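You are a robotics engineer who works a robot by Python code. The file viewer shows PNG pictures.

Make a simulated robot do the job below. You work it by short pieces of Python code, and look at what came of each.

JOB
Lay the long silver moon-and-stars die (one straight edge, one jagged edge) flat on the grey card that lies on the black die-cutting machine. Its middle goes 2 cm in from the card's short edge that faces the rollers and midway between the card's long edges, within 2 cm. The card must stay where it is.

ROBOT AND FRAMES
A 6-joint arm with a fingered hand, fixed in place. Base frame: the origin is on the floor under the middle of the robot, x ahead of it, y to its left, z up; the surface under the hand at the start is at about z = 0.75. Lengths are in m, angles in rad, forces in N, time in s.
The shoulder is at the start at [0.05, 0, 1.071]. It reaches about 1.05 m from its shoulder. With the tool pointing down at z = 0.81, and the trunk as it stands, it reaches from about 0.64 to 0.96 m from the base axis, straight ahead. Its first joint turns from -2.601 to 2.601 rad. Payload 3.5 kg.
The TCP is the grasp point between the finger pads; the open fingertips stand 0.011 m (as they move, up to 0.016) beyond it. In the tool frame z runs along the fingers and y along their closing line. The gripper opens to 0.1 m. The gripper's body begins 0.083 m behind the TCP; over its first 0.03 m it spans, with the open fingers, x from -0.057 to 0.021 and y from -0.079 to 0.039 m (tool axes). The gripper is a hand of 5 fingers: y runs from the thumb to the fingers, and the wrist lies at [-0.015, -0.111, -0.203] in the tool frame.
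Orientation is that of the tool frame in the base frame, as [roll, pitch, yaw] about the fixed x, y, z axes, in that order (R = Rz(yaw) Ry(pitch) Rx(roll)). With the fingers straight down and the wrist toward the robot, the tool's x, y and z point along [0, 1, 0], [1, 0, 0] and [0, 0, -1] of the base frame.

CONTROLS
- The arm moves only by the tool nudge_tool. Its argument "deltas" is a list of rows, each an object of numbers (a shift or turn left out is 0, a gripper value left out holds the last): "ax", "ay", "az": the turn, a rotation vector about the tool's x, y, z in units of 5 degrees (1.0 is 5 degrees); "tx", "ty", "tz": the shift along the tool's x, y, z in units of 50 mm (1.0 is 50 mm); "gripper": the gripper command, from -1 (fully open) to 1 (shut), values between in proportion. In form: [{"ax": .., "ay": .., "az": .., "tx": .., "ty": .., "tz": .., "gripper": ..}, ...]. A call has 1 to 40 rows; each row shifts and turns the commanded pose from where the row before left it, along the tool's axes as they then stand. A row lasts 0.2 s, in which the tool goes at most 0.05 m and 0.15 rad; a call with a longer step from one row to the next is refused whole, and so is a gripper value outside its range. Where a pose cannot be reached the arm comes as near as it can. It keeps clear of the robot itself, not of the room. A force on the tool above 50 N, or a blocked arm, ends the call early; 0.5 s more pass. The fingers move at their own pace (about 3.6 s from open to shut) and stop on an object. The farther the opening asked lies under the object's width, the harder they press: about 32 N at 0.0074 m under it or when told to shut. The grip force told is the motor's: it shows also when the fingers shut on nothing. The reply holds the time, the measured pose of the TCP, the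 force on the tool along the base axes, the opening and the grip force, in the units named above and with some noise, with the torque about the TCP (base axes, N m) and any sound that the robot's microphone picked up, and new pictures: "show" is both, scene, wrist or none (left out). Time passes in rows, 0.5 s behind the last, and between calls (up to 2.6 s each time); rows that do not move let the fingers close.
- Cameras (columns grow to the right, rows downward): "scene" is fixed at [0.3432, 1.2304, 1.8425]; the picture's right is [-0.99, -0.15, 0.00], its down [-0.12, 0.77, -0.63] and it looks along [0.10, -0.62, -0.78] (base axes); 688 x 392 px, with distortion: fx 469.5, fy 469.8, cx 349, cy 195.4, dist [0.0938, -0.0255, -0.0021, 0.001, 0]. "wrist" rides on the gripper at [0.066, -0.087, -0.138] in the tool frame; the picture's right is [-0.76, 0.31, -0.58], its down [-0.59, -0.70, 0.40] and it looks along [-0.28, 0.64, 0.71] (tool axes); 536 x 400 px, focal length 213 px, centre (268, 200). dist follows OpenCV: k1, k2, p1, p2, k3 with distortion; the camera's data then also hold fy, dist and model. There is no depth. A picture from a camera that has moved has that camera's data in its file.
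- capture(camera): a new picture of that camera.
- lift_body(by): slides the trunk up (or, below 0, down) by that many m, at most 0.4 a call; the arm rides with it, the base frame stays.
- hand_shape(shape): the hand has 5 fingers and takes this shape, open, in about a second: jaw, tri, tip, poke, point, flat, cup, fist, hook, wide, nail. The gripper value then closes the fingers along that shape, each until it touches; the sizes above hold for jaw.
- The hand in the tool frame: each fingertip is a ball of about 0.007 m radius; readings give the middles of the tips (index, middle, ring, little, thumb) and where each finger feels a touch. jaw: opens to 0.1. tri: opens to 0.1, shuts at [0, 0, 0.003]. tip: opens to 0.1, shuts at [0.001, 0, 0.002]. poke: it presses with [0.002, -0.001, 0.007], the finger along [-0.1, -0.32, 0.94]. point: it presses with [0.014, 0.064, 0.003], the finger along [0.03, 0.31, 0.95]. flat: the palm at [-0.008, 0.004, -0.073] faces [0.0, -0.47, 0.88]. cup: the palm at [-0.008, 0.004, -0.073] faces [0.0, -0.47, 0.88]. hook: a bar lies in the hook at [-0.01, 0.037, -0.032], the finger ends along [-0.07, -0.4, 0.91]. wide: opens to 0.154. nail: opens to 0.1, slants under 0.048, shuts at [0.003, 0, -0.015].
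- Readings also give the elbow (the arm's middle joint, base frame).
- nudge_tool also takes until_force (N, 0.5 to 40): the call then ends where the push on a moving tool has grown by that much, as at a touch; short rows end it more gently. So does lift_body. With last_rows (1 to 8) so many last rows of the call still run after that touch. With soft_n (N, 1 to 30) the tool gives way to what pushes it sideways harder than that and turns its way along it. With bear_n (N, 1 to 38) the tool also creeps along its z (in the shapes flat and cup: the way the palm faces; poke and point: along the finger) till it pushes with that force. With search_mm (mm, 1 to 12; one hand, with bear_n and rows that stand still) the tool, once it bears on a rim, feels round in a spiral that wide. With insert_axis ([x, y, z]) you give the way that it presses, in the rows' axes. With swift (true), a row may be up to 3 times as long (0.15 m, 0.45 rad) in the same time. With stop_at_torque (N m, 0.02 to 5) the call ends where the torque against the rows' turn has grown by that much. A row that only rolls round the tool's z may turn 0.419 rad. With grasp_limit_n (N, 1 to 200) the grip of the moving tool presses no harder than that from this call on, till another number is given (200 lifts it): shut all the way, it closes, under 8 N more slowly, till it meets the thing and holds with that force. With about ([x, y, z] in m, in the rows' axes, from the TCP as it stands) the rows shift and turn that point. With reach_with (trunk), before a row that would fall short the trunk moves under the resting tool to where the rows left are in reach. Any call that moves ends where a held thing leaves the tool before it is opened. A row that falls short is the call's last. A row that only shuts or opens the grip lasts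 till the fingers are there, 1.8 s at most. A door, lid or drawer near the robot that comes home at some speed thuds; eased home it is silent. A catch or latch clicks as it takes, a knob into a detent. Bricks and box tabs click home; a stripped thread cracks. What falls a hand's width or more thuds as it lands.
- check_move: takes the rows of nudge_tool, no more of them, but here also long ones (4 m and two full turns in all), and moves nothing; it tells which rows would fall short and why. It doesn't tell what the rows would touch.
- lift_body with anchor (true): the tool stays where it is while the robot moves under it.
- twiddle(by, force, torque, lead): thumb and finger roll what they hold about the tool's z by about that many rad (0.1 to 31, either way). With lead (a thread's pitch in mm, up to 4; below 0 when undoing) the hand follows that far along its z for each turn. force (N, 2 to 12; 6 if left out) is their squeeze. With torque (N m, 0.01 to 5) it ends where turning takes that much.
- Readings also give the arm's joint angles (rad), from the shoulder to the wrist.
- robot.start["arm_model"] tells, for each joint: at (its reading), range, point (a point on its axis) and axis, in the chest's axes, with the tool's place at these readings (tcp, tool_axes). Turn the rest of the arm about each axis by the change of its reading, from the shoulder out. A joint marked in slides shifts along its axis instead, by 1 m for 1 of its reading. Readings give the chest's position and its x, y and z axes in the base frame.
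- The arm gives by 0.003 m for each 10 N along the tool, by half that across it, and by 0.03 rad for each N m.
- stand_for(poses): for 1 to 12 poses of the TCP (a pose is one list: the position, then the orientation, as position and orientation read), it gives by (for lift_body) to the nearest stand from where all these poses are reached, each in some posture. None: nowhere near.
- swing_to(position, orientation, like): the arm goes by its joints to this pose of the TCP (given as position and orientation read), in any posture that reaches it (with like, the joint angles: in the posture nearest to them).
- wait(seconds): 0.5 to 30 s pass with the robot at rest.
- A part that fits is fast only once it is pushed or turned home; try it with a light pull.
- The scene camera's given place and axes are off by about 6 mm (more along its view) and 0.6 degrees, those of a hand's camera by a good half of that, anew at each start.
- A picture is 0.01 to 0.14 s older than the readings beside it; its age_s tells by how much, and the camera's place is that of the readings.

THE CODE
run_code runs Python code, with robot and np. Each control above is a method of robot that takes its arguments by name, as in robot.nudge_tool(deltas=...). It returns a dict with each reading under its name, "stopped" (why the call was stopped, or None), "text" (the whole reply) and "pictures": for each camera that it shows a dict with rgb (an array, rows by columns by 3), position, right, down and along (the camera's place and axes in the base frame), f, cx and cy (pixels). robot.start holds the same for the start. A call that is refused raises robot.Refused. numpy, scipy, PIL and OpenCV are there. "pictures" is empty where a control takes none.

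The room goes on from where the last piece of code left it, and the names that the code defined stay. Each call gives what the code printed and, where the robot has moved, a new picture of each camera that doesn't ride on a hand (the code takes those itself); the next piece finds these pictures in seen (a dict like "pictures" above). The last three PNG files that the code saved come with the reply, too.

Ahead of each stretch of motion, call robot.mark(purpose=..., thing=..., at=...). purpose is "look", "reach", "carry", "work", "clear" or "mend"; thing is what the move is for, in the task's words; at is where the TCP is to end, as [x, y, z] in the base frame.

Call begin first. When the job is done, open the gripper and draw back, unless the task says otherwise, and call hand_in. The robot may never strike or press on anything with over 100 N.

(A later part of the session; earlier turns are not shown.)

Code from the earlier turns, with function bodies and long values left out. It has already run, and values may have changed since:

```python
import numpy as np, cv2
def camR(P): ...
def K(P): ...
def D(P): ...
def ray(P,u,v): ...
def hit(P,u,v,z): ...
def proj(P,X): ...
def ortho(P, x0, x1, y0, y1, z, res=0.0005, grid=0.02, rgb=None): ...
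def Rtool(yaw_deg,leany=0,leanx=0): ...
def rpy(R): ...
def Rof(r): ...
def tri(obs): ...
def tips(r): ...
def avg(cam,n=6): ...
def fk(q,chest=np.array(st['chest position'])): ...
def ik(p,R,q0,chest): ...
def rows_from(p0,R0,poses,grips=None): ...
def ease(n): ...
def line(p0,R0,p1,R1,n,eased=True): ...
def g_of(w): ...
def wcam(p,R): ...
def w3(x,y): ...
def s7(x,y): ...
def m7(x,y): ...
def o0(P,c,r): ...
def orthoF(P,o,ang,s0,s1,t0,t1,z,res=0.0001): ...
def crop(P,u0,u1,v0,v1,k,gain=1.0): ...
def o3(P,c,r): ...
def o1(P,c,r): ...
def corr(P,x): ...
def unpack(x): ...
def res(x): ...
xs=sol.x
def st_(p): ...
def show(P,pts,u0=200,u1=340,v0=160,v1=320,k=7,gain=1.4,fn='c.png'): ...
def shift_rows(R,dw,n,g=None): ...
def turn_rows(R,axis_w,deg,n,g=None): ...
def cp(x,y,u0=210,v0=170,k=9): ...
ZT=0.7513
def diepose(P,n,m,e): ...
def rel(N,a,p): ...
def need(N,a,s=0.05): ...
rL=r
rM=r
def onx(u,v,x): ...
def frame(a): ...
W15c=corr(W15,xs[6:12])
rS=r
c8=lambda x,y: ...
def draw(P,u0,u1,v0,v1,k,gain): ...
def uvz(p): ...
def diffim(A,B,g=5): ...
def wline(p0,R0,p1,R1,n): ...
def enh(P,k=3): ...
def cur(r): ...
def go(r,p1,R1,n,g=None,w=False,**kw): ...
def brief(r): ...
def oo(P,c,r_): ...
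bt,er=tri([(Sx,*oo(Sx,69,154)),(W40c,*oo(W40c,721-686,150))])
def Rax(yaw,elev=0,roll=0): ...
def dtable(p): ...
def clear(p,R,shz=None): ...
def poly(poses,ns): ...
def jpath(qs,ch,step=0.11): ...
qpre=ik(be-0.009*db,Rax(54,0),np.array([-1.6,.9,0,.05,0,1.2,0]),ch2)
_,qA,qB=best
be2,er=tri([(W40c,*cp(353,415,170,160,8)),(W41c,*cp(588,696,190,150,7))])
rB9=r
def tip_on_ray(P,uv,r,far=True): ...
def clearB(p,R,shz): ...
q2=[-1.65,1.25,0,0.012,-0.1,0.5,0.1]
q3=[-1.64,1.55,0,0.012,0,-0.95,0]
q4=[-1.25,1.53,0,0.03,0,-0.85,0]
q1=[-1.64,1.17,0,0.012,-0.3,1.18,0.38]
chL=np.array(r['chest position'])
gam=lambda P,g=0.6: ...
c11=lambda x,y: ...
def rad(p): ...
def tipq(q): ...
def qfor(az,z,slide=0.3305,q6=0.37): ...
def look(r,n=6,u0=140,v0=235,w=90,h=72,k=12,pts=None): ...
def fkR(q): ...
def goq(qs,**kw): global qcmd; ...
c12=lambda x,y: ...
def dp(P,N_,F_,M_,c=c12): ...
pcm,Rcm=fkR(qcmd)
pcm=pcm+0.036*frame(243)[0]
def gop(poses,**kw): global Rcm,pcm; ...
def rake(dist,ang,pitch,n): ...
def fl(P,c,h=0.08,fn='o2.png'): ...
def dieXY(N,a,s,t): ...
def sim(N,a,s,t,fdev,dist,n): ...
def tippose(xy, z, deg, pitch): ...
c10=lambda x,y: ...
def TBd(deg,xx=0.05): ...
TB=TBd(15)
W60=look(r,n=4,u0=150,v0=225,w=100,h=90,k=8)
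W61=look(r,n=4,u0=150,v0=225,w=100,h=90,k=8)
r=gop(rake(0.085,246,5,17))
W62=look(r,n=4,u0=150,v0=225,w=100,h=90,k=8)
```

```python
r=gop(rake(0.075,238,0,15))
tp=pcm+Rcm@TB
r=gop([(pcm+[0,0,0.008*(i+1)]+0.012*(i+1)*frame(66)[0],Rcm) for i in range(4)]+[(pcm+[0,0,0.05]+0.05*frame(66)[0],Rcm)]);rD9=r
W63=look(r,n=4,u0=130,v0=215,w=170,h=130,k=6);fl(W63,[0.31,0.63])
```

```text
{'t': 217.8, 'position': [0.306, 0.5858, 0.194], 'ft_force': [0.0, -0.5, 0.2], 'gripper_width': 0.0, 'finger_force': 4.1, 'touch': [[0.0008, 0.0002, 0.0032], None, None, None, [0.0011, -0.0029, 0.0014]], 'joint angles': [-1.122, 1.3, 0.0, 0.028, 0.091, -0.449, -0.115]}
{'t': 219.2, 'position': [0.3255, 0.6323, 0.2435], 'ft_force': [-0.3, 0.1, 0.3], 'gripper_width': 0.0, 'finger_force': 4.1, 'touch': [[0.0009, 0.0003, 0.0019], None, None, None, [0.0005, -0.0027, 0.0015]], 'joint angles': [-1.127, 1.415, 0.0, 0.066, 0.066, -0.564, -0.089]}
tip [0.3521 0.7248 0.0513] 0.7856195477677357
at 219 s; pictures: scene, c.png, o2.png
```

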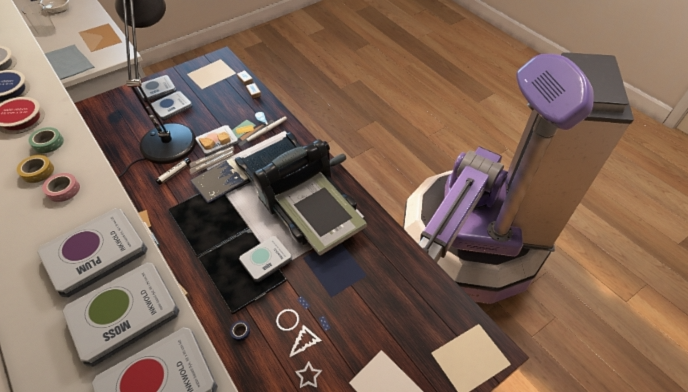

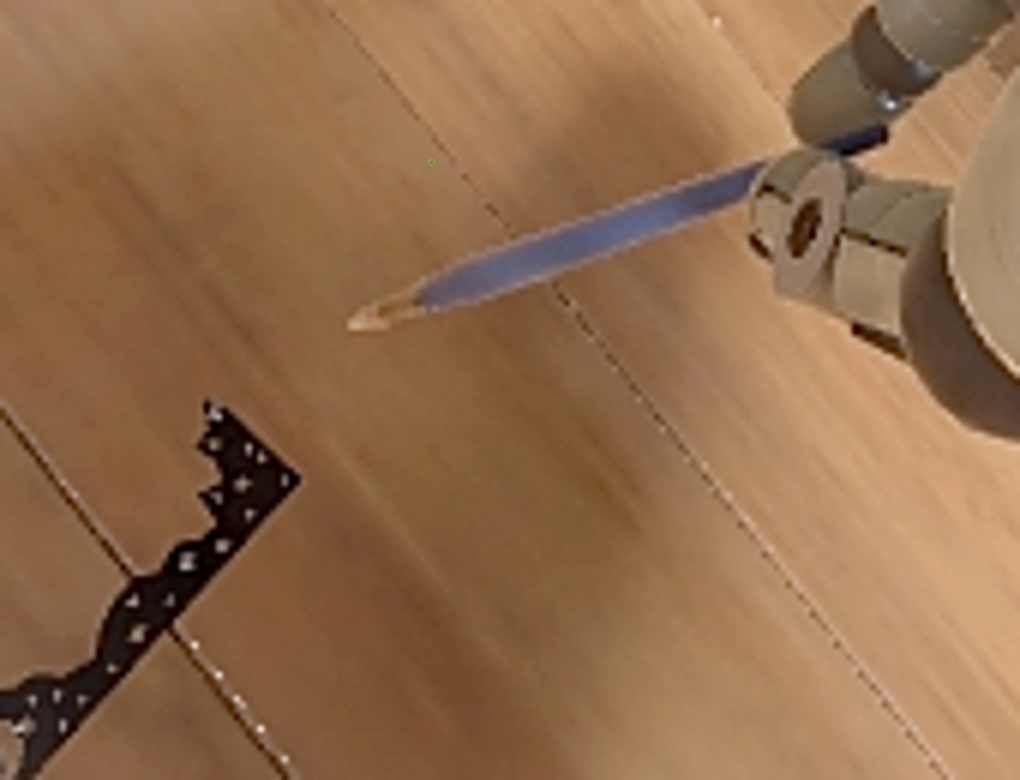

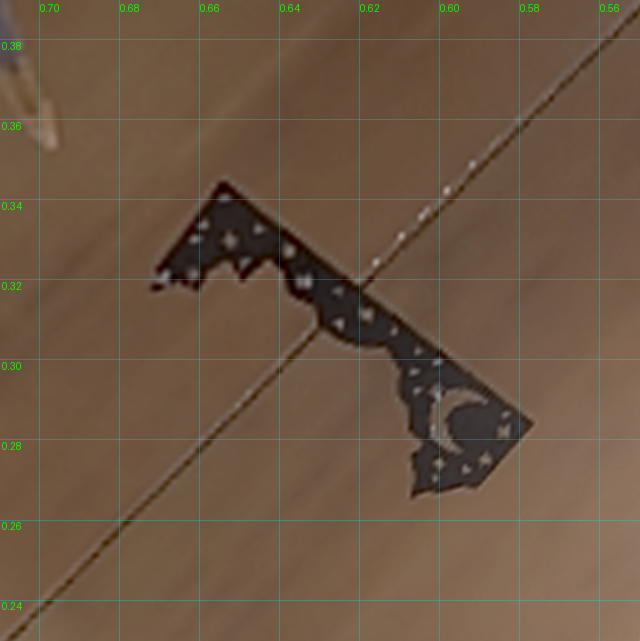

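```python
TB=np.array([0.008,0.0,0.215])
qn=ik(pcm,Rcm,np.array(rD9['joint angles']),chL);print(qn.round(3))
P2=jpath([qn,[-1.25,1.545,0,0.03,0,-0.87,0],q3,q2,q1],chL,0.085);print(len(P2),min(clearB(p,R,chL[2]) for p,R in P2))
robot.mark(purpose='mend',thing='paintbrush, back to the table',at=[0.136,0.617,0.753])
r=gop(P2);assert not r['stopped']
r=robot.lift_body(by=0.373);brief(r);rE1=r
ch=np.array(r['chest position'])
W64=corr(avg('wrist',2),xs[6:12]);show(W64,[np.array(r['position'])+Rof(r)@TB],160,300,220,310,7,1.2)
```

```text
[-1.125  1.417 -0.     0.067  0.076 -0.574 -0.1  ]
34 0.040423627588213246
{'t': 226.5, 'position': [-0.0793, 0.6198, 0.4378], 'ft_force': [-0.7, -0.2, 0.1], 'gripper_width': 0.0145, 'finger_force': 4.1, 'touch': [[0.0014, 0.0014, 0.0005], None, None, None, [0.0007, -0.0024, 0.0023]], 'joint angles': [-1.641, 1.166, 0.0, 0.012, -0.302, 1.187, 0.374]}
{'t': 231.3, 'position': [-0.0799, 0.6201, 0.809], 'ft_force': [0.5, 0.9, -0.5], 'gripper_width': 0.0152, 'finger_force': 4.1, 'touch': [[0.0006, 0.0008, 0.0011], None, None, None, [0.0011, -0.0012, 0.0031]], 'joint angles': [-1.641, 1.162, 0.0, 0.014, -0.302, 1.19, 0.372]}
at 231 s; pictures: scene, c.png
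```

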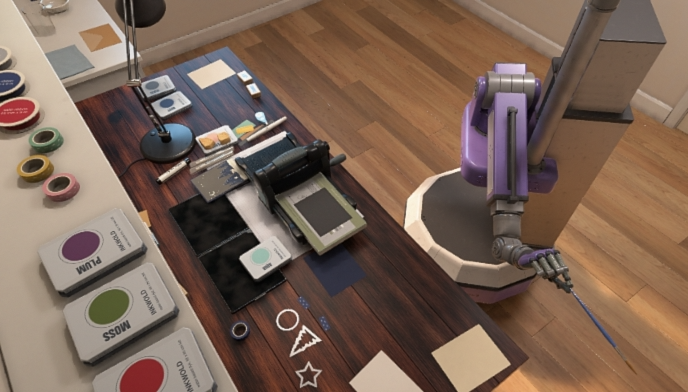

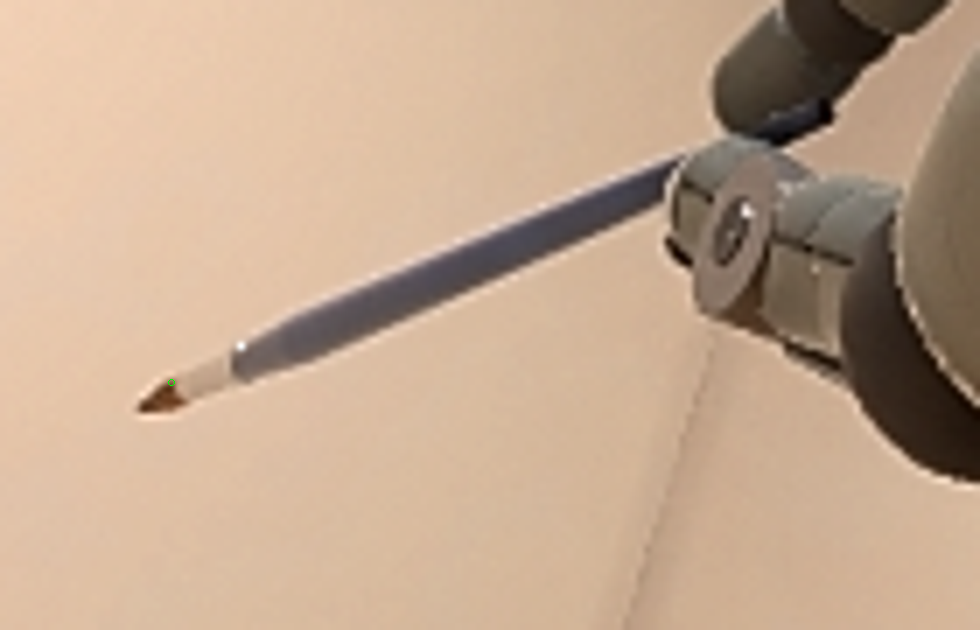

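```python
pR=np.array([0.134,0.6215,0.753]);RR=Rax(51,2)
qR=ik(pR+[0,0,0.036],RR,np.array(rB9['joint angles']),ch);print(qR.round(3))
P1=jpath([q1,qR],ch,0.06)
rows=rows_from(*fk(q1,ch)[:2],P1);assert 'every row' in robot.check_move(deltas=rows)['text']
r=robot.nudge_tool(deltas=rows);brief(r);assert not r['stopped']
r=go(r,pR,RR,7);brief(r)
r=robot.nudge_tool(deltas=[{'gripper':g_of(0.024)}],grasp_limit_n=20);brief(r);rE2=r
Sx=corr(avg('scene',3),xs[:6]);show(Sx,[be2,bt],405,505,250,350,8,1.3,'b.png')
W65=corr(avg('wrist',2),xs[6:12]);show(W65,[],220,320,190,290,8,1.6)
```

```text
[-1.633  1.142 -0.     0.023  0.577  1.308 -0.691]
{'t': 235.6, 'position': [0.1343, 0.6219, 0.7832], 'ft_force': [-0.7, 0.2, -0.2], 'gripper_width': 0.0143, 'finger_force': 4.4, 'touch': [[0.002, 0.001, 0.0011], None, None, None, [0.0004, -0.0018, 0.003]], 'joint angles': [-1.635, 1.134, 0.0, 0.024, 0.574, 1.318, -0.695]}
{'t': 237.2, 'position': [0.134, 0.6208, 0.7541], 'ft_force': [0.4, -0.7, -0.5], 'gripper_width': 0.0142, 'finger_force': 3.5, 'touch': [[0.0019, 0.0013, 0.001], None, None, None, [0.0009, -0.0025, 0.0025]], 'joint angles': [-1.637, 1.084, 0.0, 0.038, 0.574, 1.367, -0.658]}
{'t': 239.5, 'position': [0.135, 0.6206, 0.7543], 'ft_force': [-0.6, 0.5, -1.0], 'gripper_width': 0.0231, 'finger_force': 0.2, 'joint angles': [-1.635, 1.082, 0.0, 0.038, 0.572, 1.367, -0.658]}
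at 240 s; pictures: scene, b.png, c.png
```

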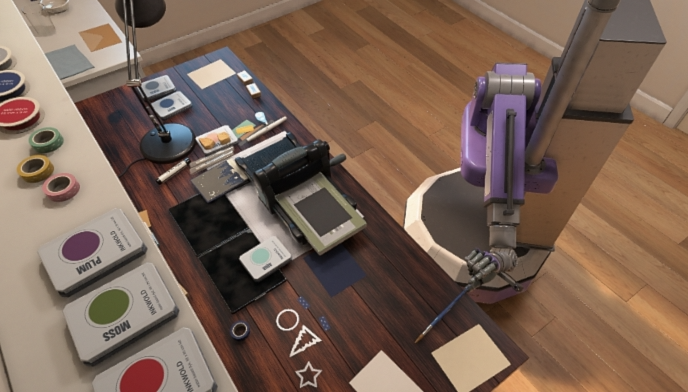

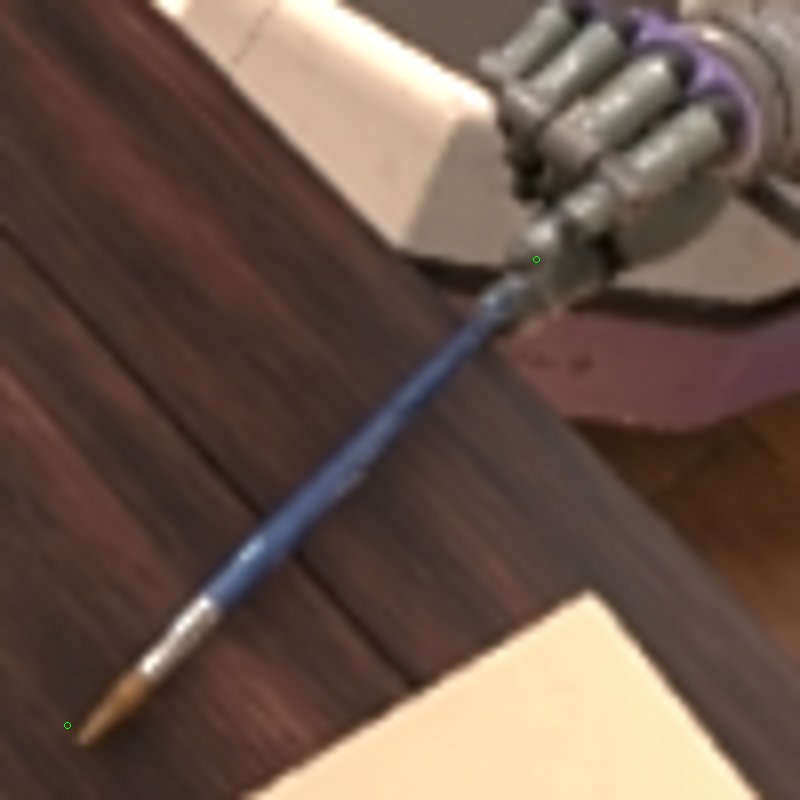

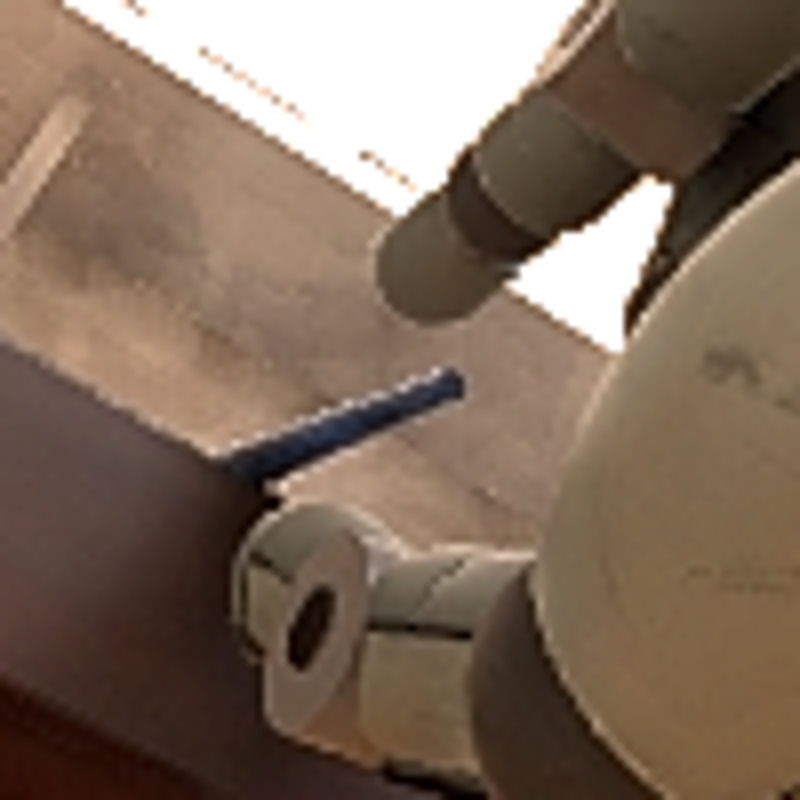

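```python
from PIL import Image
S=robot.capture(camera='scene')['pictures']['scene']
Wp=robot.capture(camera='wrist')['pictures']['wrist']
Image.fromarray(S['rgb']).resize((1376,784),Image.LANCZOS).save('s.png')
Image.fromarray(Wp['rgb']).resize((1072,800),Image.LANCZOS).save('w.png')
print(rE2['text'])
```

```text
t: 239.5
position: [0.135, 0.6206, 0.7543]
orientation: [1.534, -0.004, 2.455]
ft_force: [-0.6, 0.5, -1.0]
mean force: [-0.03, 0.09, 0.04]
wrist_torque: [0.03, 0.02, -0.02]
gripper_width: 0.0231
finger_force: 0.2
shape: tip
fingertips: [[0.0, 0.0194, 0.0044], [-0.0084, -0.0117, -0.0323], [-0.0232, -0.0158, -0.0417], [-0.0329, -0.0164, -0.0483], [-0.0004, -0.0202, 0.0033]]
joint angles: [-1.635, 1.082, 0.0, 0.038, 0.572, 1.367, -0.658]
elbow: [0.0259, 0.3697, 0.6821]
joints allow a turn about the tool's z of: [0.698, -0.349]
trunk travel left (down, up): [-0.373, 0.337]
chest position: [-0.0004, 0.0013, 0.879]
chest axes: [[1.0, 0.0, 0.0006], [0.0, 1.0, -0.0018], [-0.0006, 0.0018, 1.0]]
at 240 s; pictures: s.png, w.png
```

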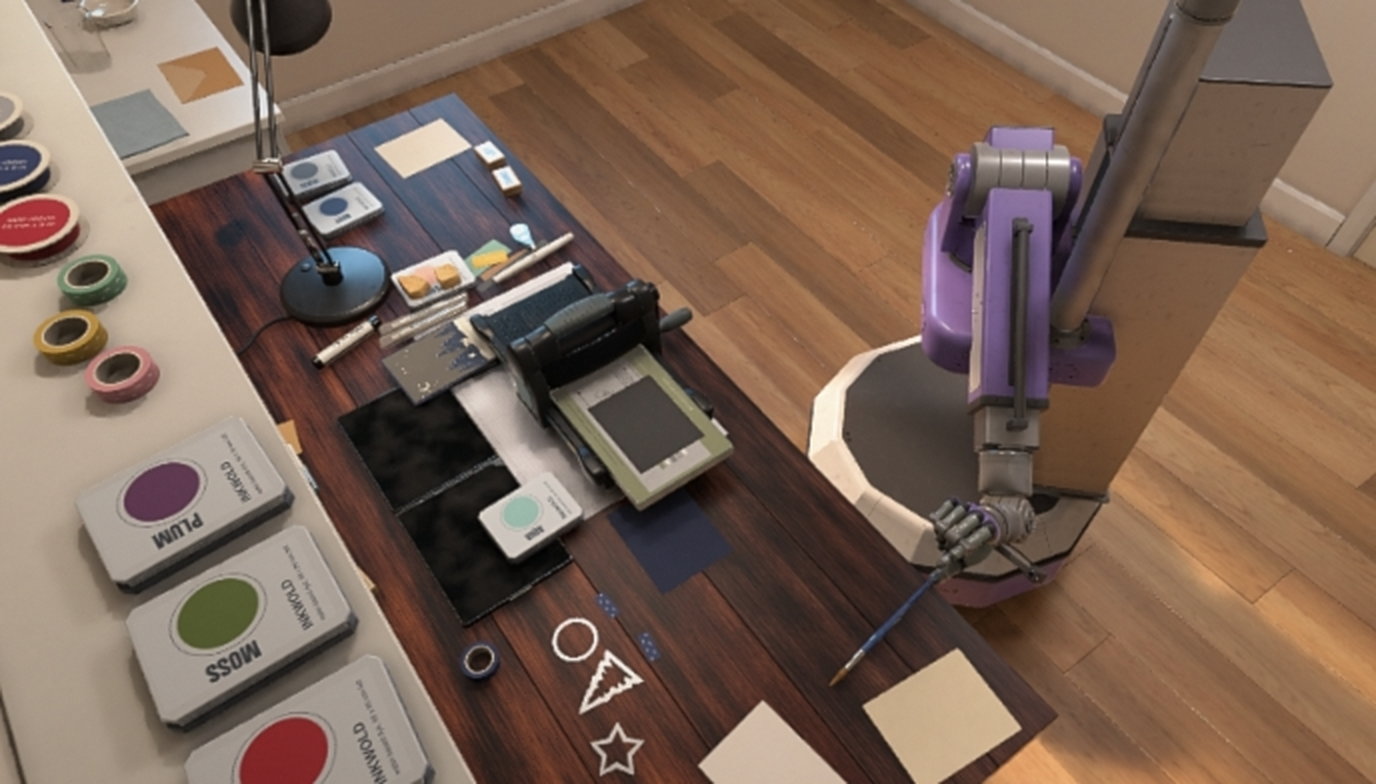

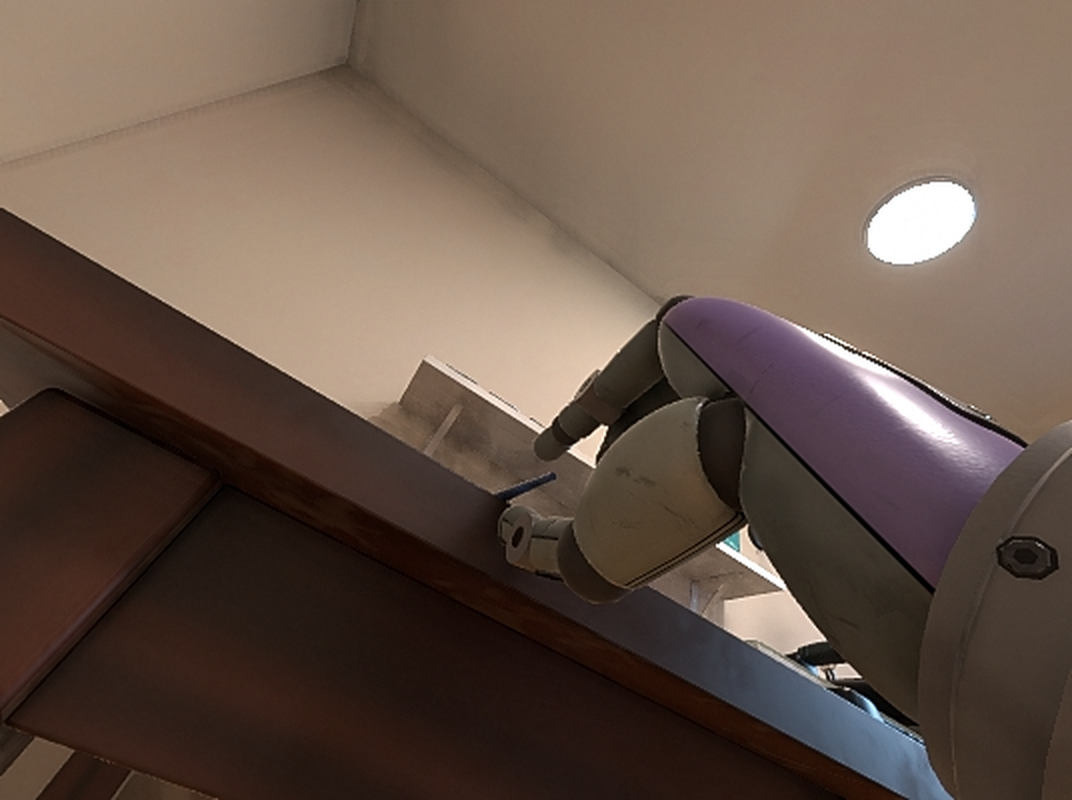

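```python
pics=[(k,v) for k,v in list(globals().items()) if isinstance(v,dict) and 'rgb' in v]
for k,v in pics: print(k, np.round(v['position'],3), end=' | ')
print()
rs=[(v['t'],k,v) for k,v in list(globals().items()) if isinstance(v,dict) and 't' in v and 'position' in v]
rs.sort(key=lambda x:x[0])
for t,k,v in rs:
    if v.get('shape')=='nail':
        print(t,k,v['position'],v['orientation'],'F',v.get('mean force',v['ft_force']),'T',v['wrist_torque'],'w',v['gripper_width'],v['finger_force'],v['fingertips'][0],v['fingertips'][4])
print(rs[-1][2].keys())
```

```text
S [0.343 1.23  1.842] | W [0.651 0.166 1.182] | P [0.422 0.632 0.875] | S0 [0.343 1.23  1.842] | W0 [0.651 0.166 1.182] | W1 [0.446 0.426 1.124] | S1 [0.343 1.23  1.842] | W2 [0.399 0.655 1.025] | S2 [0.343 1.23  1.842] | W3 [0.4   0.653 0.901] | S3 [0.343 1.23  1.842] | W4 [0.412 0.674 0.854] | W4c [0.412 0.671 0.853] | W5 [0.412 0.673 0.848] | W5c [0.413 0.671 0.847] | W6 [0.414 0.673 0.845] | W6c [0.415 0.671 0.844] | W7 [0.418 0.669 0.841] | W7c [0.419 0.666 0.84 ] | W8 [0.412 0.66  0.852] | W8c [0.412 0.657 0.85 ] | W9 [0.405 0.647 0.866] | W9c [0.405 0.644 0.865] | Sx [0.344 1.227 1.837] | W10 [0.387 0.634 0.88 ] | W10c [0.387 0.631 0.88 ] | W11 [0.416 0.635 0.886] | W11c [0.416 0.633 0.886] | W12 [0.417 0.635 0.881] | W12c [0.417 0.632 0.881] | W13 [0.422 0.632 0.875] | W13c [0.422 0.629 0.874] | W14 [0.411 0.621 0.875] | W14c [0.411 0.618 0.874] | W15 [0.442 0.587 0.915] | W15c [0.442 0.584 0.915] | W16 [0.363 0.53  0.888] | W16c [0.363 0.527 0.888] | W17 [0.381 0.61  0.91 ] | W17c [0.382 0.608 0.91 ] | W18 [0.383 0.61  0.876] | W18c [0.384 0.607 0.875] | W19 [0.385 0.607 0.873] | W19c [0.385 0.604 0.873] | W20 [0.381 0.609 0.876] | W20c [0.381 0.607 0.876] | W21 [0.381 0.609 0.884] | W21c [0.381 0.606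 0.883] | S0c [0.344 1.227 1.837] | W22 [0.415 0.574 0.91 ] | W22c [0.416 0.572 0.91 ] | W23 [0.266 0.442 0.887] | W23c [0.265 0.439 0.887] | W24 [0.243 0.43  0.889] | W24c [0.243 0.427 0.888] | W25 [0.242 0.431 0.892] | W25c [0.242 0.429 0.892] | W26 [0.222 0.461 0.91 ] | W26c [0.222 0.458 0.909] | W27 [0.222 0.459 0.892] | W27c [0.223 0.456 0.892] | W28 [0.22  0.462 0.89 ] | W28c [0.221 0.459 0.89 ] | W29 [0.22  0.462 0.89 ] | W29c [0.221 0.459 0.89 ] | W1c [0.444 0.425 1.124] | W30 [0.23  0.471 0.905] | W31 [0.23  0.471 0.905] | W31c [0.23  0.468 0.904] | W32 [0.061 0.619 0.922] | W32c [0.059 0.621 0.922] | W33 [0.06  0.618 0.624] | W33c [0.058 0.62  0.624] | W34 [-0.019  0.576  0.596] | W34c [-0.022  0.575  0.596] | W35 [-0.019  0.576  0.596] | W35c [-0.022  0.575  0.596] | W36 [0.195 0.61  0.922] | W36c [0.195 0.608 0.922] | W37 [0.195 0.611 0.901] | W37c [0.195 0.608 0.901] | W38 [0.186 0.6   0.902] | W38c [0.186 0.597 0.901] | W39 [0.177 0.569 0.907] | W39c [0.177 0.566 0.907] | W40 [0.182 0.548 0.917] | W40c [0.183 0.545 0.916] | W41 [-0.015  0.529  0.658] | W41c [-0.017  0.53   0.656] | W42 [0.    0.55  0.661] | W42c [-0.001  0.552  0.659] | W43 [0.    0.55  0.661] | W43c [-0.001  0.552  0.659] | W44 [0.001 0.55  0.702] | W44c [-0.001  0.551  0.7  ] | W45 [-0.082  0.476  0.341] | W46 [0.142 0.536 0.419] | W46c [0.139 0.534 0.418] | W47 [0.236 0.745 0.226] | W47c [0.234 0.744 0.224] | W48 [0.239 0.794 0.161] | W49 [0.237 0.79  0.15 ] | W50 [0.222 0.757 0.15 ] | W51 [0.241 0.804 0.194] | W52 [0.236 0.783 0.197] | W53 [0.227 0.765 0.239] | W54 [0.255 0.796 0.215] | W55 [0.287 0.776 0.246] | W56 [0.269 0.745 0.26 ] | W57 [0.254 0.717 0.267] | W58 [0.291 0.796 0.245] | W59 [0.287 0.756 0.26 ] | W60 [0.279 0.708 0.278] | W61 [0.262 0.624 0.293] | W62 [0.238 0.57  0.311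] | W63 [0.218 0.552 0.361] | W64 [-0.086  0.475  0.71 ] | W65 [-0.003  0.561  0.66 ] | Wp [-0.002  0.56   0.662] | 
4.5 rA [0.5595, 0.4764, 1.0003] [3.138, 0.181, 2.792] F [-0.3, -0.2, -0.1] T [0.0, -0.01, 0.01] w 0.0402 0.0 [0.0022, 0.0273, -0.0138] [0.0013, -0.0271, -0.0139]
7.3 rB [0.4206, 0.7993, 0.9268] [-3.14, 0.418, -2.353] F [-0.8, -0.3, 0.1] T [0.01, -0.02, -0.03] w 0.026 0.0 [0.0028, 0.0205, -0.0148] [0.0028, -0.0211, -0.0152]
9.3 rC [0.4208, 0.798, 0.802] [3.141, 0.418, -2.354] F [-0.1, 0.3, 0.2] T [0.02, 0.03, -0.01] w 0.026 0.0 [0.0028, 0.0205, -0.0148] [0.0028, -0.0211, -0.0152]
10.7 rD [0.4336, 0.8176, 0.7523] [-3.138, 0.398, -2.359] F [0.2, -0.4, -0.4] T [0.02, -0.07, 0.0] w 0.026 0.1 [0.0028, 0.0205, -0.0148] [0.0028, -0.0211, -0.0152]
13.0 rE [0.433, 0.8161, 0.7465] [-3.14, 0.398, -2.36] F [-0.4, -0.6, 1.5] T [0.03, 0.05, 0.02] w 0.0255 0.3 [0.0016, 0.0201, -0.0148] [0.0028, -0.0211, -0.0152]
15.3 rF [0.4335, 0.8156, 0.7464] [3.125, 0.394, -2.37] F [0.81, -0.06, 2.38] T [0.04, 0.1, 0.03] w 0.0173 0.1 [0.0031, 0.0148, -0.0149] [0.0027, -0.0172, -0.0146]
18.1 rH [0.4332, 0.8158, 0.7461] [3.073, 0.394, -2.382] F [0.15, -0.57, 2.92] T [-0.02, 0.03, 0.01] w 0.0016 0.1 [0.0046, 0.0075, -0.0164] [0.0018, -0.0063, -0.0159]
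21.1 rI [0.4029, 0.772, 0.7432] [3.11, 0.146, -2.37] F [0.3, 1.1, 2.1] T [-0.02, 0.03, 0.02] w 0.0 5.5 [0.0054, 0.006, -0.0172] [0.0029, -0.0039, -0.0175]
24.2 rJ [0.3735, 0.7427, 0.7412] [-3.125, 0.003, -2.356] F [0.8, 0.7, 5.7] T [-0.01, 0.07, -0.04] w 0.0 4.8 [0.0054, 0.006, -0.0172] [0.0018, -0.0065, -0.0167]
26.0 rK [0.397, 0.7442, 0.7487] [-3.14, 0.0, -2.302] F [0.3, -0.5, -0.2] T [-0.01, 0.03, 0.0] w 0.0432 0.1 [0.0018, 0.0288, -0.0143] [0.0015, -0.0291, -0.0124]
37.4 rL [0.3978, 0.7421, 0.7413] [3.097, 0.003, -2.302] F [0.05, -0.01, 3.2] T [-0.01, 0.04, -0.01] w 0.0071 4.6 [0.0039, 0.0114, -0.0168] [0.0033, -0.0066, -0.0178]
37.4 rr [0.3978, 0.7421, 0.7413] [3.097, 0.003, -2.302] F [0.05, -0.01, 3.2] T [-0.01, 0.04, -0.01] w 0.0071 4.6 [0.0039, 0.0114, -0.0168] [0.0033, -0.0066, -0.0178]
38.8 rM [0.3878, 0.733, 0.7402] [3.098, -0.004, -2.325] F [1.2, 0.9, 0.6] T [0.02, 0.01, 0.0] w 0.0035 5.0 [0.0037, 0.0092, -0.0173] [0.0024, -0.0047, -0.0171]
51.6 rP [0.346, 0.7185, 0.7746] [3.098, -0.003, -2.21] F [0.1, -0.5, 0.7] T [0.0, -0.01, -0.01] w 0.0996 0.1 [0.0005, 0.0566, -0.0009] [0.0034, -0.049, 0.0049]
57.5 rQ [0.3468, 0.7197, 0.7431] [3.081, 0.0, -2.21] F [0.1, 1.1, 1.4] T [-0.02, -0.01, 0.01] w 0.0179 0.0 [0.0034, 0.0165, -0.0137] [0.0021, -0.0163, -0.0161]
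59.6 rR [0.3449, 0.7192, 0.7417] [3.061, -0.001, -2.211] F [-0.93, -0.2, 4.23] T [-0.08, -0.13, -0.04] w 0.0098 0.0 [0.0036, 0.0119, -0.0145] [0.0023, -0.0112, -0.0158]
64.9 rS [0.3461, 0.7176, 0.741] [3.101, -0.002, -2.211] F [0.53, -0.27, 1.67] T [0.01, -0.01, -0.03] w 0.0 8.1 [0.0051, 0.0052, -0.0165] [0.0029, -0.0054, -0.0167]
65.8 rT [0.3452, 0.7165, 0.7492] [3.101, -0.002, -2.211] F [0.4, -0.6, 0.0] T [0.01, 0.02, 0.0] w 0.0 8.2 [0.0049, 0.0062, -0.017] [0.0029, -0.0054, -0.0167]
dict_keys(['stopped', 'text', 't', 'position', 'orientation', 'ft_force', 'mean force', 'wrist_torque', 'gripper_width', 'finger_force', 'shape', 'fingertips', 'joint angles', 'elbow', "joints allow a turn about the tool's z of", 'trunk travel left (down, up)', 'chest position', 'chest axes', 'pictures'])
at 240 s; pictures: none, as the robot has not moved
```

```python
import dis
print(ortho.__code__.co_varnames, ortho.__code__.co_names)
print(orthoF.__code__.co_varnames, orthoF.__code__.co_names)
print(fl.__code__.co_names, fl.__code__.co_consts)
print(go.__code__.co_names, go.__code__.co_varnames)
fl(W63,[0.31,0.62])
im=ortho(W15c,0.27,0.43,0.65,0.81,ZT+0.0005,res=0.0002,grid=0.02)
print(type(im))
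try: im.save('o.png')
except Exception as ex: print(ex)
print(xs)
```

```text
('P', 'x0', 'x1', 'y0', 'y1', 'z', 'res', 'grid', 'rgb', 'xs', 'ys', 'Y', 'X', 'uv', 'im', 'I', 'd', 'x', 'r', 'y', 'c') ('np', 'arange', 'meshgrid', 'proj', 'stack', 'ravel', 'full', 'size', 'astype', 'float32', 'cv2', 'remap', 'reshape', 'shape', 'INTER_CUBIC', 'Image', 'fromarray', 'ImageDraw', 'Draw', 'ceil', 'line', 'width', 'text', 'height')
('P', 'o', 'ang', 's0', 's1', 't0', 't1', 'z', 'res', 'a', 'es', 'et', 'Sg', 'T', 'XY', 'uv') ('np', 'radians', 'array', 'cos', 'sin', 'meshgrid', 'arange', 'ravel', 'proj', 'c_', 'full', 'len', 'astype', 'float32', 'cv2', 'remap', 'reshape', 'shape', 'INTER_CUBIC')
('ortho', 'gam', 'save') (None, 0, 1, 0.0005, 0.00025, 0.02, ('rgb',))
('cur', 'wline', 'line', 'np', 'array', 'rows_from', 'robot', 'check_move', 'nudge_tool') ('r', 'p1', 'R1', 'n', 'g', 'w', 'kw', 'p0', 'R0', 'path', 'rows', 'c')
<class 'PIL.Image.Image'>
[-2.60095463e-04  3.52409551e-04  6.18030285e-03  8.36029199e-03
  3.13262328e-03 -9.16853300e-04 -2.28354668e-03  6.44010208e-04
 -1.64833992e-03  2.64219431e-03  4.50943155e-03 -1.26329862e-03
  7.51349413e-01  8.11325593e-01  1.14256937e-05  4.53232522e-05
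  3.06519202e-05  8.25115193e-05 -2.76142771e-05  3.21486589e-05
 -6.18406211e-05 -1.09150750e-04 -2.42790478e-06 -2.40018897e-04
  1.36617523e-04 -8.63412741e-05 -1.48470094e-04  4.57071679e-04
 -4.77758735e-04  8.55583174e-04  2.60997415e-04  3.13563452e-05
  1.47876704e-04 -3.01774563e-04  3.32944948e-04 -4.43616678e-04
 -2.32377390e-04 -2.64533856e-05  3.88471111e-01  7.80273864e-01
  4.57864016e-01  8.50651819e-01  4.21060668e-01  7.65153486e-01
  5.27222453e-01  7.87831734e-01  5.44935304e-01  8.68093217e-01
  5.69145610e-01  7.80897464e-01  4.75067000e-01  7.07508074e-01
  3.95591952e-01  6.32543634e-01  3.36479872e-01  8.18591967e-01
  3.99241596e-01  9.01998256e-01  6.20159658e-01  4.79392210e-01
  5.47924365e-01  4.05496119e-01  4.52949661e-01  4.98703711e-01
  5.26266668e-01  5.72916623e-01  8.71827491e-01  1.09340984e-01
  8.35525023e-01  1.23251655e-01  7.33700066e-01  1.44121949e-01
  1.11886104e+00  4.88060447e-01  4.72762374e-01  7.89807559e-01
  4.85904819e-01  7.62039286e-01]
at 240 s; pictures: o2.png, o.png
```

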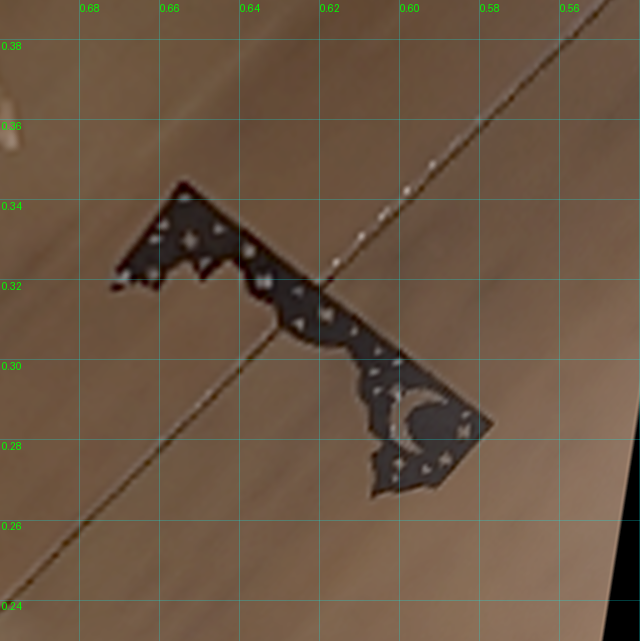

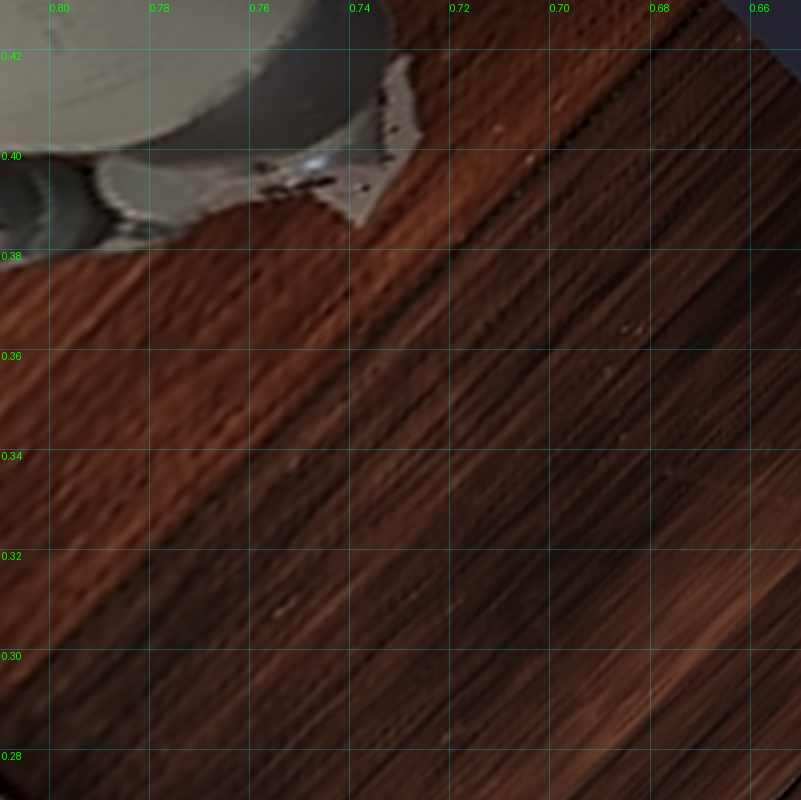

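```python
for t,k,v in rs:
    if v.get('shape')=='nail' and t>10:
        p,R=cur(v); T=np.array(v['fingertips']); Wt=p+T@R.T
        F=np.array(v.get('mean force',v['ft_force']))
        extra={kk:vv for kk,vv in v.items() if 'touch' in kk or 'feel' in kk}
        print(t,k,'Rz row',np.round(R[2],3),'h_i %.1f h_t %.1f h_m %.1f'%tuple((Wt[[0,4,1],2]-0.75)*1000),'Fz',F[2],'w',v['gripper_width'],extra)
print(rL['text']); print(rM['text']); print(rS['text'])
```

```text
10.7 rD Rz row [-0.388 -0.003 -0.922] h_i 14.8 h_t 15.3 h_m 34.9 Fz -0.4 w 0.026 {}
13.0 rE Rz row [-0.388 -0.001 -0.922] h_i 9.5 h_t 9.5 h_m 29.1 Fz 1.5 w 0.0255 {'touch': [[0.005, 0.0199, -0.0048], None, None, None, None]}
15.3 rF Rz row [-0.384  0.015 -0.923] h_i 9.2 h_t 8.6 h_m 29.0 Fz 2.38 w 0.0173 {'touch': [[0.0051, 0.014, -0.0063], None, None, None, None]}
18.1 rH Rz row [-0.384  0.063 -0.921] h_i 9.9 h_t 9.7 h_m 28.0 Fz 2.92 w 0.0016 {'touch': [[0.004, 0.0042, -0.0123], None, None, None, [0.0059, -0.0042, -0.009]]}
21.1 rI Rz row [-0.145  0.031 -0.989] h_i 9.6 h_t 10.0 h_m 39.3 Fz 2.1 w 0.0 {}
24.2 rJ Rz row [-0.003 -0.017 -1.   ] h_i 8.3 h_t 8.0 h_m 34.2 Fz 5.7 w 0.0 {'touch': [[0.0069, 0.0015, -0.013], None, None, None, [0.0028, -0.0032, -0.0133]]}
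26.0 rK Rz row [ 0.    -0.002 -1.   ] h_i 13.0 h_t 11.1 h_m 30.7 Fz -0.2 w 0.0432 {}
37.4 rL Rz row [-0.003  0.045 -0.999] h_i 8.6 h_t 8.8 h_m 36.3 Fz 3.2 w 0.0071 {'touch': [[0.005, 0.0093, -0.0084], None, None, None, [0.002, -0.0067, -0.0096]]}
37.4 rr Rz row [-0.003  0.045 -0.999] h_i 8.6 h_t 8.8 h_m 36.3 Fz 3.2 w 0.0071 {'touch': [[0.005, 0.0093, -0.0084], None, None, None, [0.002, -0.0067, -0.0096]]}
38.8 rM Rz row [ 0.004  0.044 -0.999] h_i 7.9 h_t 7.1 h_m 36.6 Fz 0.6 w 0.0035 {'touch': [[0.0062, 0.0042, -0.0122], None, None, None, None]}
51.6 rP Rz row [ 0.003  0.044 -0.999] h_i 28.0 h_t 17.6 h_m 57.6 Fz 0.7 w 0.0996 {}
57.5 rQ Rz row [-0.     0.061 -0.998] h_i 7.8 h_t 8.2 h_m 25.0 Fz 1.4 w 0.0179 {'touch': [None, None, None, None, [-0.0026, -0.0173, -0.0079]]}
59.6 rR Rz row [ 0.001  0.081 -0.997] h_i 7.1 h_t 6.5 h_m 23.3 Fz 4.23 w 0.0098 {'touch': [None, None, None, None, [-0.0012, -0.0125, -0.0085]]}
64.9 rS Rz row [ 0.002  0.041 -0.999] h_i 7.7 h_t 7.5 h_m 31.9 Fz 1.67 w 0.0 {}
65.8 rT Rz row [ 0.002  0.041 -0.999] h_i 16.4 h_t 15.7 h_m 47.5 Fz 0.0 w 0.0 {}
t: 37.4
position: [0.3978, 0.7421, 0.7413]
orientation: [3.097, 0.003, -2.302]
ft_force: [-0.9, 0.6, 2.0]
mean force: [0.05, -0.01, 3.2]
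wrist_torque: [-0.01, 0.04, -0.01]
gripper_width: 0.0071
finger_force: 4.6
shape: nail
fingertips: [[0.0039, 0.0114, -0.0168], [-0.0076, -0.0166, -0.0458], [-0.0228, -0.0191, -0.0516], [-0.032, -0.0168, -0.0613], [0.0033, -0.0066, -0.0178]]
touch: [[0.005, 0.0093, -0.0084], -, -, -, [0.002, -0.0067, -0.0096]]
joint angles: [-0.984, 1.567, 0.0, 0.326, 0.686, -1.475, -1.464]
elbow: [0.436, 0.5903, 0.9438]
joints allow a turn about the tool's z of: [2.793, 0.0]
trunk travel left (down, up): [-0.44, 0.27]
chest position: [-0.0, 0.0017, 0.9441]
chest axes: [[1.0, 0.0, -0.0002], [0.0, 1.0, -0.0022], [0.0002, 0.0022, 1.0]]
t: 38.8
position: [0.3878, 0.733, 0.7402]
orientation: [3.098, -0.004, -2.325]
ft_force: [1.2, 0.9, 0.6]
wrist_torque: [0.02, 0.01, 0.0]
gripper_width: 0.0035
finger_force: 5.0
shape: nail
fingertips: [[0.0037, 0.0092, -0.0173], [-0.0079, -0.0147, -0.0471], [-0.0232, -0.0184, -0.0526], [-0.032, -0.0168, -0.0613], [0.0024, -0.0047, -0.0171]]
touch: [[0.0062, 0.0042, -0.0122], -, -, -, -]
joint angles: [-0.986, 1.566, 0.0, 0.311, 0.684, -1.459, -1.442]
elbow: [0.429, 0.5753, 0.94]
joints allow a turn about the tool's z of: [2.967, -0.175]
trunk travel left (down, up): [-0.44, 0.27]
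chest position: [0.0001, 0.0017, 0.9441]
chest axes: [[1.0, 0.0, -0.0004], [0.0, 1.0, -0.0023], [0.0004, 0.0023, 1.0]]
stopped in row 5: the held thing left the tool; the commanded pose is now the measured one
t: 64.9
position: [0.3461, 0.7176, 0.741]
orientation: [3.101, -0.002, -2.211]
ft_force: [0.4, 0.3, 1.7]
mean force: [0.53, -0.27, 1.67]
wrist_torque: [0.01, -0.01, -0.03]
gripper_width: 0.0
finger_force: 8.1
shape: nail
fingertips: [[0.0051, 0.0052, -0.0165], [-0.0086, -0.0158, -0.0416], [-0.0241, -0.0186, -0.0491], [-0.0307, -0.0183, -0.059], [0.0029, -0.0054, -0.0167]]
joint angles: [-1.021, 1.567, 0.0, 0.29, 0.686, -1.51, -1.503]
elbow: [0.3974, 0.571, 0.9436]
joints allow a turn about the tool's z of: [3.316, -0.349]
trunk travel left (down, up): [-0.44, 0.27]
chest position: [-0.0, 0.0016, 0.9441]
chest axes: [[1.0, 0.0, -0.0003], [0.0, 1.0, -0.0022], [0.0003, 0.0022, 1.0]]
at 240 s; pictures: none, as the robot has not moved
```

```python
Sn=corr(avg('scene',6),xs[:6])
ortho(Sn,-0.05,0.75,0.15,0.95,ZT,res=0.0008,grid=0.05).save('o.png')
am=robot.start['arm_model']
print(am)
```

```text
{'at': [-0.14259, 1.86663, 0.0, 0.12758, -0.09076, -1.22697, 0.14451], 'range': [[-2.56563, 2.56563], [0.66323, 2.40855], [0.0, 0.0], [0.0, 0.33161], [-2.86234, 2.86234], [-2.00713, 2.00713], [-3.00197, 3.00197]], 'point': [[0.0492, -0.0008, -0.1296], [0.0491, -0.0009, 0.0004], [0.3899, 0.0479, 0.1056], [0.5295, 0.0679, 0.1487], [0.5295, 0.0679, 0.1487], [0.6242, 0.0815, 0.178], [0.6634, 0.0816, 0.1261]], 'axis': [[0.0008, 0.0009, -1.0], [0.1422, -0.9898, -0.0008], [0.0, 0.0, 0.0], [0.9466, 0.1357, 0.2924], [0.9466, 0.1357, 0.2924], [0.1154, -0.9896, 0.086], [0.6024, 0.0009, -0.7982]], 'slides': [False, False, False, True, False, False, False], 'tcp': [0.7356, 0.0967, -0.0249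], 'tool_axes': [[-0.0005, 1.0, 0.0008], [1.0, 0.0005, 0.0008], [0.0008, 0.0008, -1.0]]}
at 240 s; pictures: o.png
```

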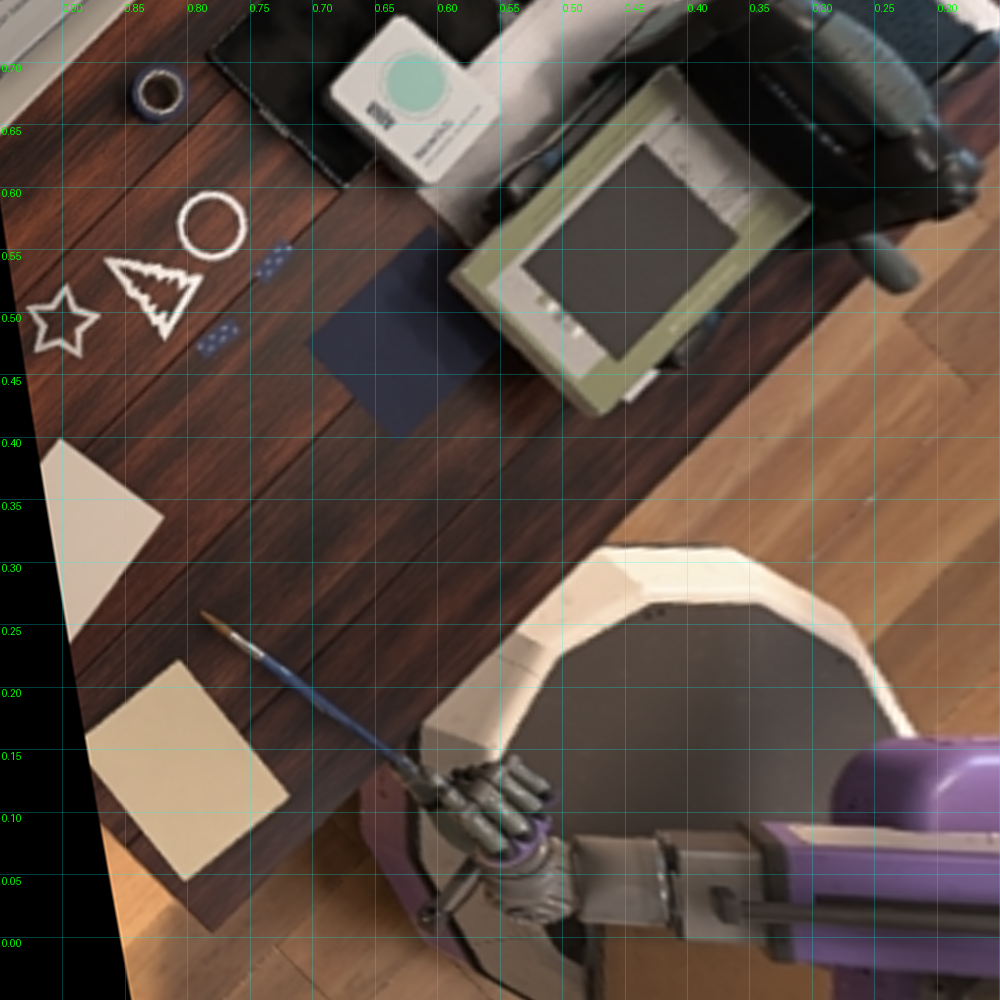

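```python
np.set_printoptions(precision=4,suppress=True,linewidth=150)
print(q1,q2,q3,q4,qpre,qB,qA,ch,chL)
Nf=np.array([0.284,0.576]); af=52.0
pc=dieXY(Nf,af,0.052,0.0068); print(pc)
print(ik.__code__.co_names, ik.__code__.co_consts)
for yaw,q0 in ((142,[-1.0,1.1,0,0.2,0.6,-1.2,-1.5]),(-38,[-1.3,1.1,0,0.25,-0.6,-1.3,1.9])):
    out=ik(np.r_[pc[:2],0.02],Rtool(yaw,0,-2.3),np.array(q0,float),chL); print(yaw,out)
qn=np.array(rE2['joint angles'])
qD=np.array([-1.62,1.12,0,0.03,0.1,-0.2,-0.8])
path=jpath([qn,qpre,qB,qD],ch)
for p,R in path: print(p,R[:,2],clear(p,R))
print(robot.check_move(deltas=rows_from(*fk(qn,ch)[:2],path))['text'])
```

```text
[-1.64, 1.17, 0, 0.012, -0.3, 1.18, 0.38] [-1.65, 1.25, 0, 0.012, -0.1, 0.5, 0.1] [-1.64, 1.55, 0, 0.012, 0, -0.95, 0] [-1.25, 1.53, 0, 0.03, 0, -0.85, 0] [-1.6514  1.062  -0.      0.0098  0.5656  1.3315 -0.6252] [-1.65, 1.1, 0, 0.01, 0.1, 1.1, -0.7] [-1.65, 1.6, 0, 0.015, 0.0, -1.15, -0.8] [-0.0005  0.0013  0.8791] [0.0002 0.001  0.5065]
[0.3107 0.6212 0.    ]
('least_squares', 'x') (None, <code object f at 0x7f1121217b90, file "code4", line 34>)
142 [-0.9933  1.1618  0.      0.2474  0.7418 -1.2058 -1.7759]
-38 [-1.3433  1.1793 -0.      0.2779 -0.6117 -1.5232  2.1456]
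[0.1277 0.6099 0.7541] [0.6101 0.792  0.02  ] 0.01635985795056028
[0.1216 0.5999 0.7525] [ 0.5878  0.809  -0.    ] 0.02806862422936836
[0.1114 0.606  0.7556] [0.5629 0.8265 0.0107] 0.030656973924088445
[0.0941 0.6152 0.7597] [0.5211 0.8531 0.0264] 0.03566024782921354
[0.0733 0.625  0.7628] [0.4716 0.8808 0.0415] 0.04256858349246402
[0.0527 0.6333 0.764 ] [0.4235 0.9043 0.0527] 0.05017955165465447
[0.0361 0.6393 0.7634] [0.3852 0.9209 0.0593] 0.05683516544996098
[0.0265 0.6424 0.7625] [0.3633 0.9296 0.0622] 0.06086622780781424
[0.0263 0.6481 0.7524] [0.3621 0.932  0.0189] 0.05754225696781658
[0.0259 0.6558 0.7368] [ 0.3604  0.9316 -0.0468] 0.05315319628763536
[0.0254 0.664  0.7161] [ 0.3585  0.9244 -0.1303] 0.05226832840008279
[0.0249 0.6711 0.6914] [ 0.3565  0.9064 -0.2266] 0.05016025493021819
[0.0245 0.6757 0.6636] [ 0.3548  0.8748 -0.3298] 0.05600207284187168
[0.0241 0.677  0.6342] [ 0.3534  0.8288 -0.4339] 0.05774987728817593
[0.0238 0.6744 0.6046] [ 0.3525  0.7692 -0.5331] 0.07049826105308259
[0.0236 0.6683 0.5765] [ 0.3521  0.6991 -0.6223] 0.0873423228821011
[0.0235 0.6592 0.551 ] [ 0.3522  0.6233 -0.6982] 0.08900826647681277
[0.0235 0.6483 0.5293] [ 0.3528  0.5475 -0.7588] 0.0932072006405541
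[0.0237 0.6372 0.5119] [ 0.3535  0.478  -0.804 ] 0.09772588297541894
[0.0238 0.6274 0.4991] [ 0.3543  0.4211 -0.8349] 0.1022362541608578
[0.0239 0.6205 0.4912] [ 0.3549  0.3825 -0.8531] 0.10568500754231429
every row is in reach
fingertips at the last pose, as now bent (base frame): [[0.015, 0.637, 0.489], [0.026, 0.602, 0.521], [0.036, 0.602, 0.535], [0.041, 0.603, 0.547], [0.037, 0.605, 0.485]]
at 240 s; pictures: scene
```

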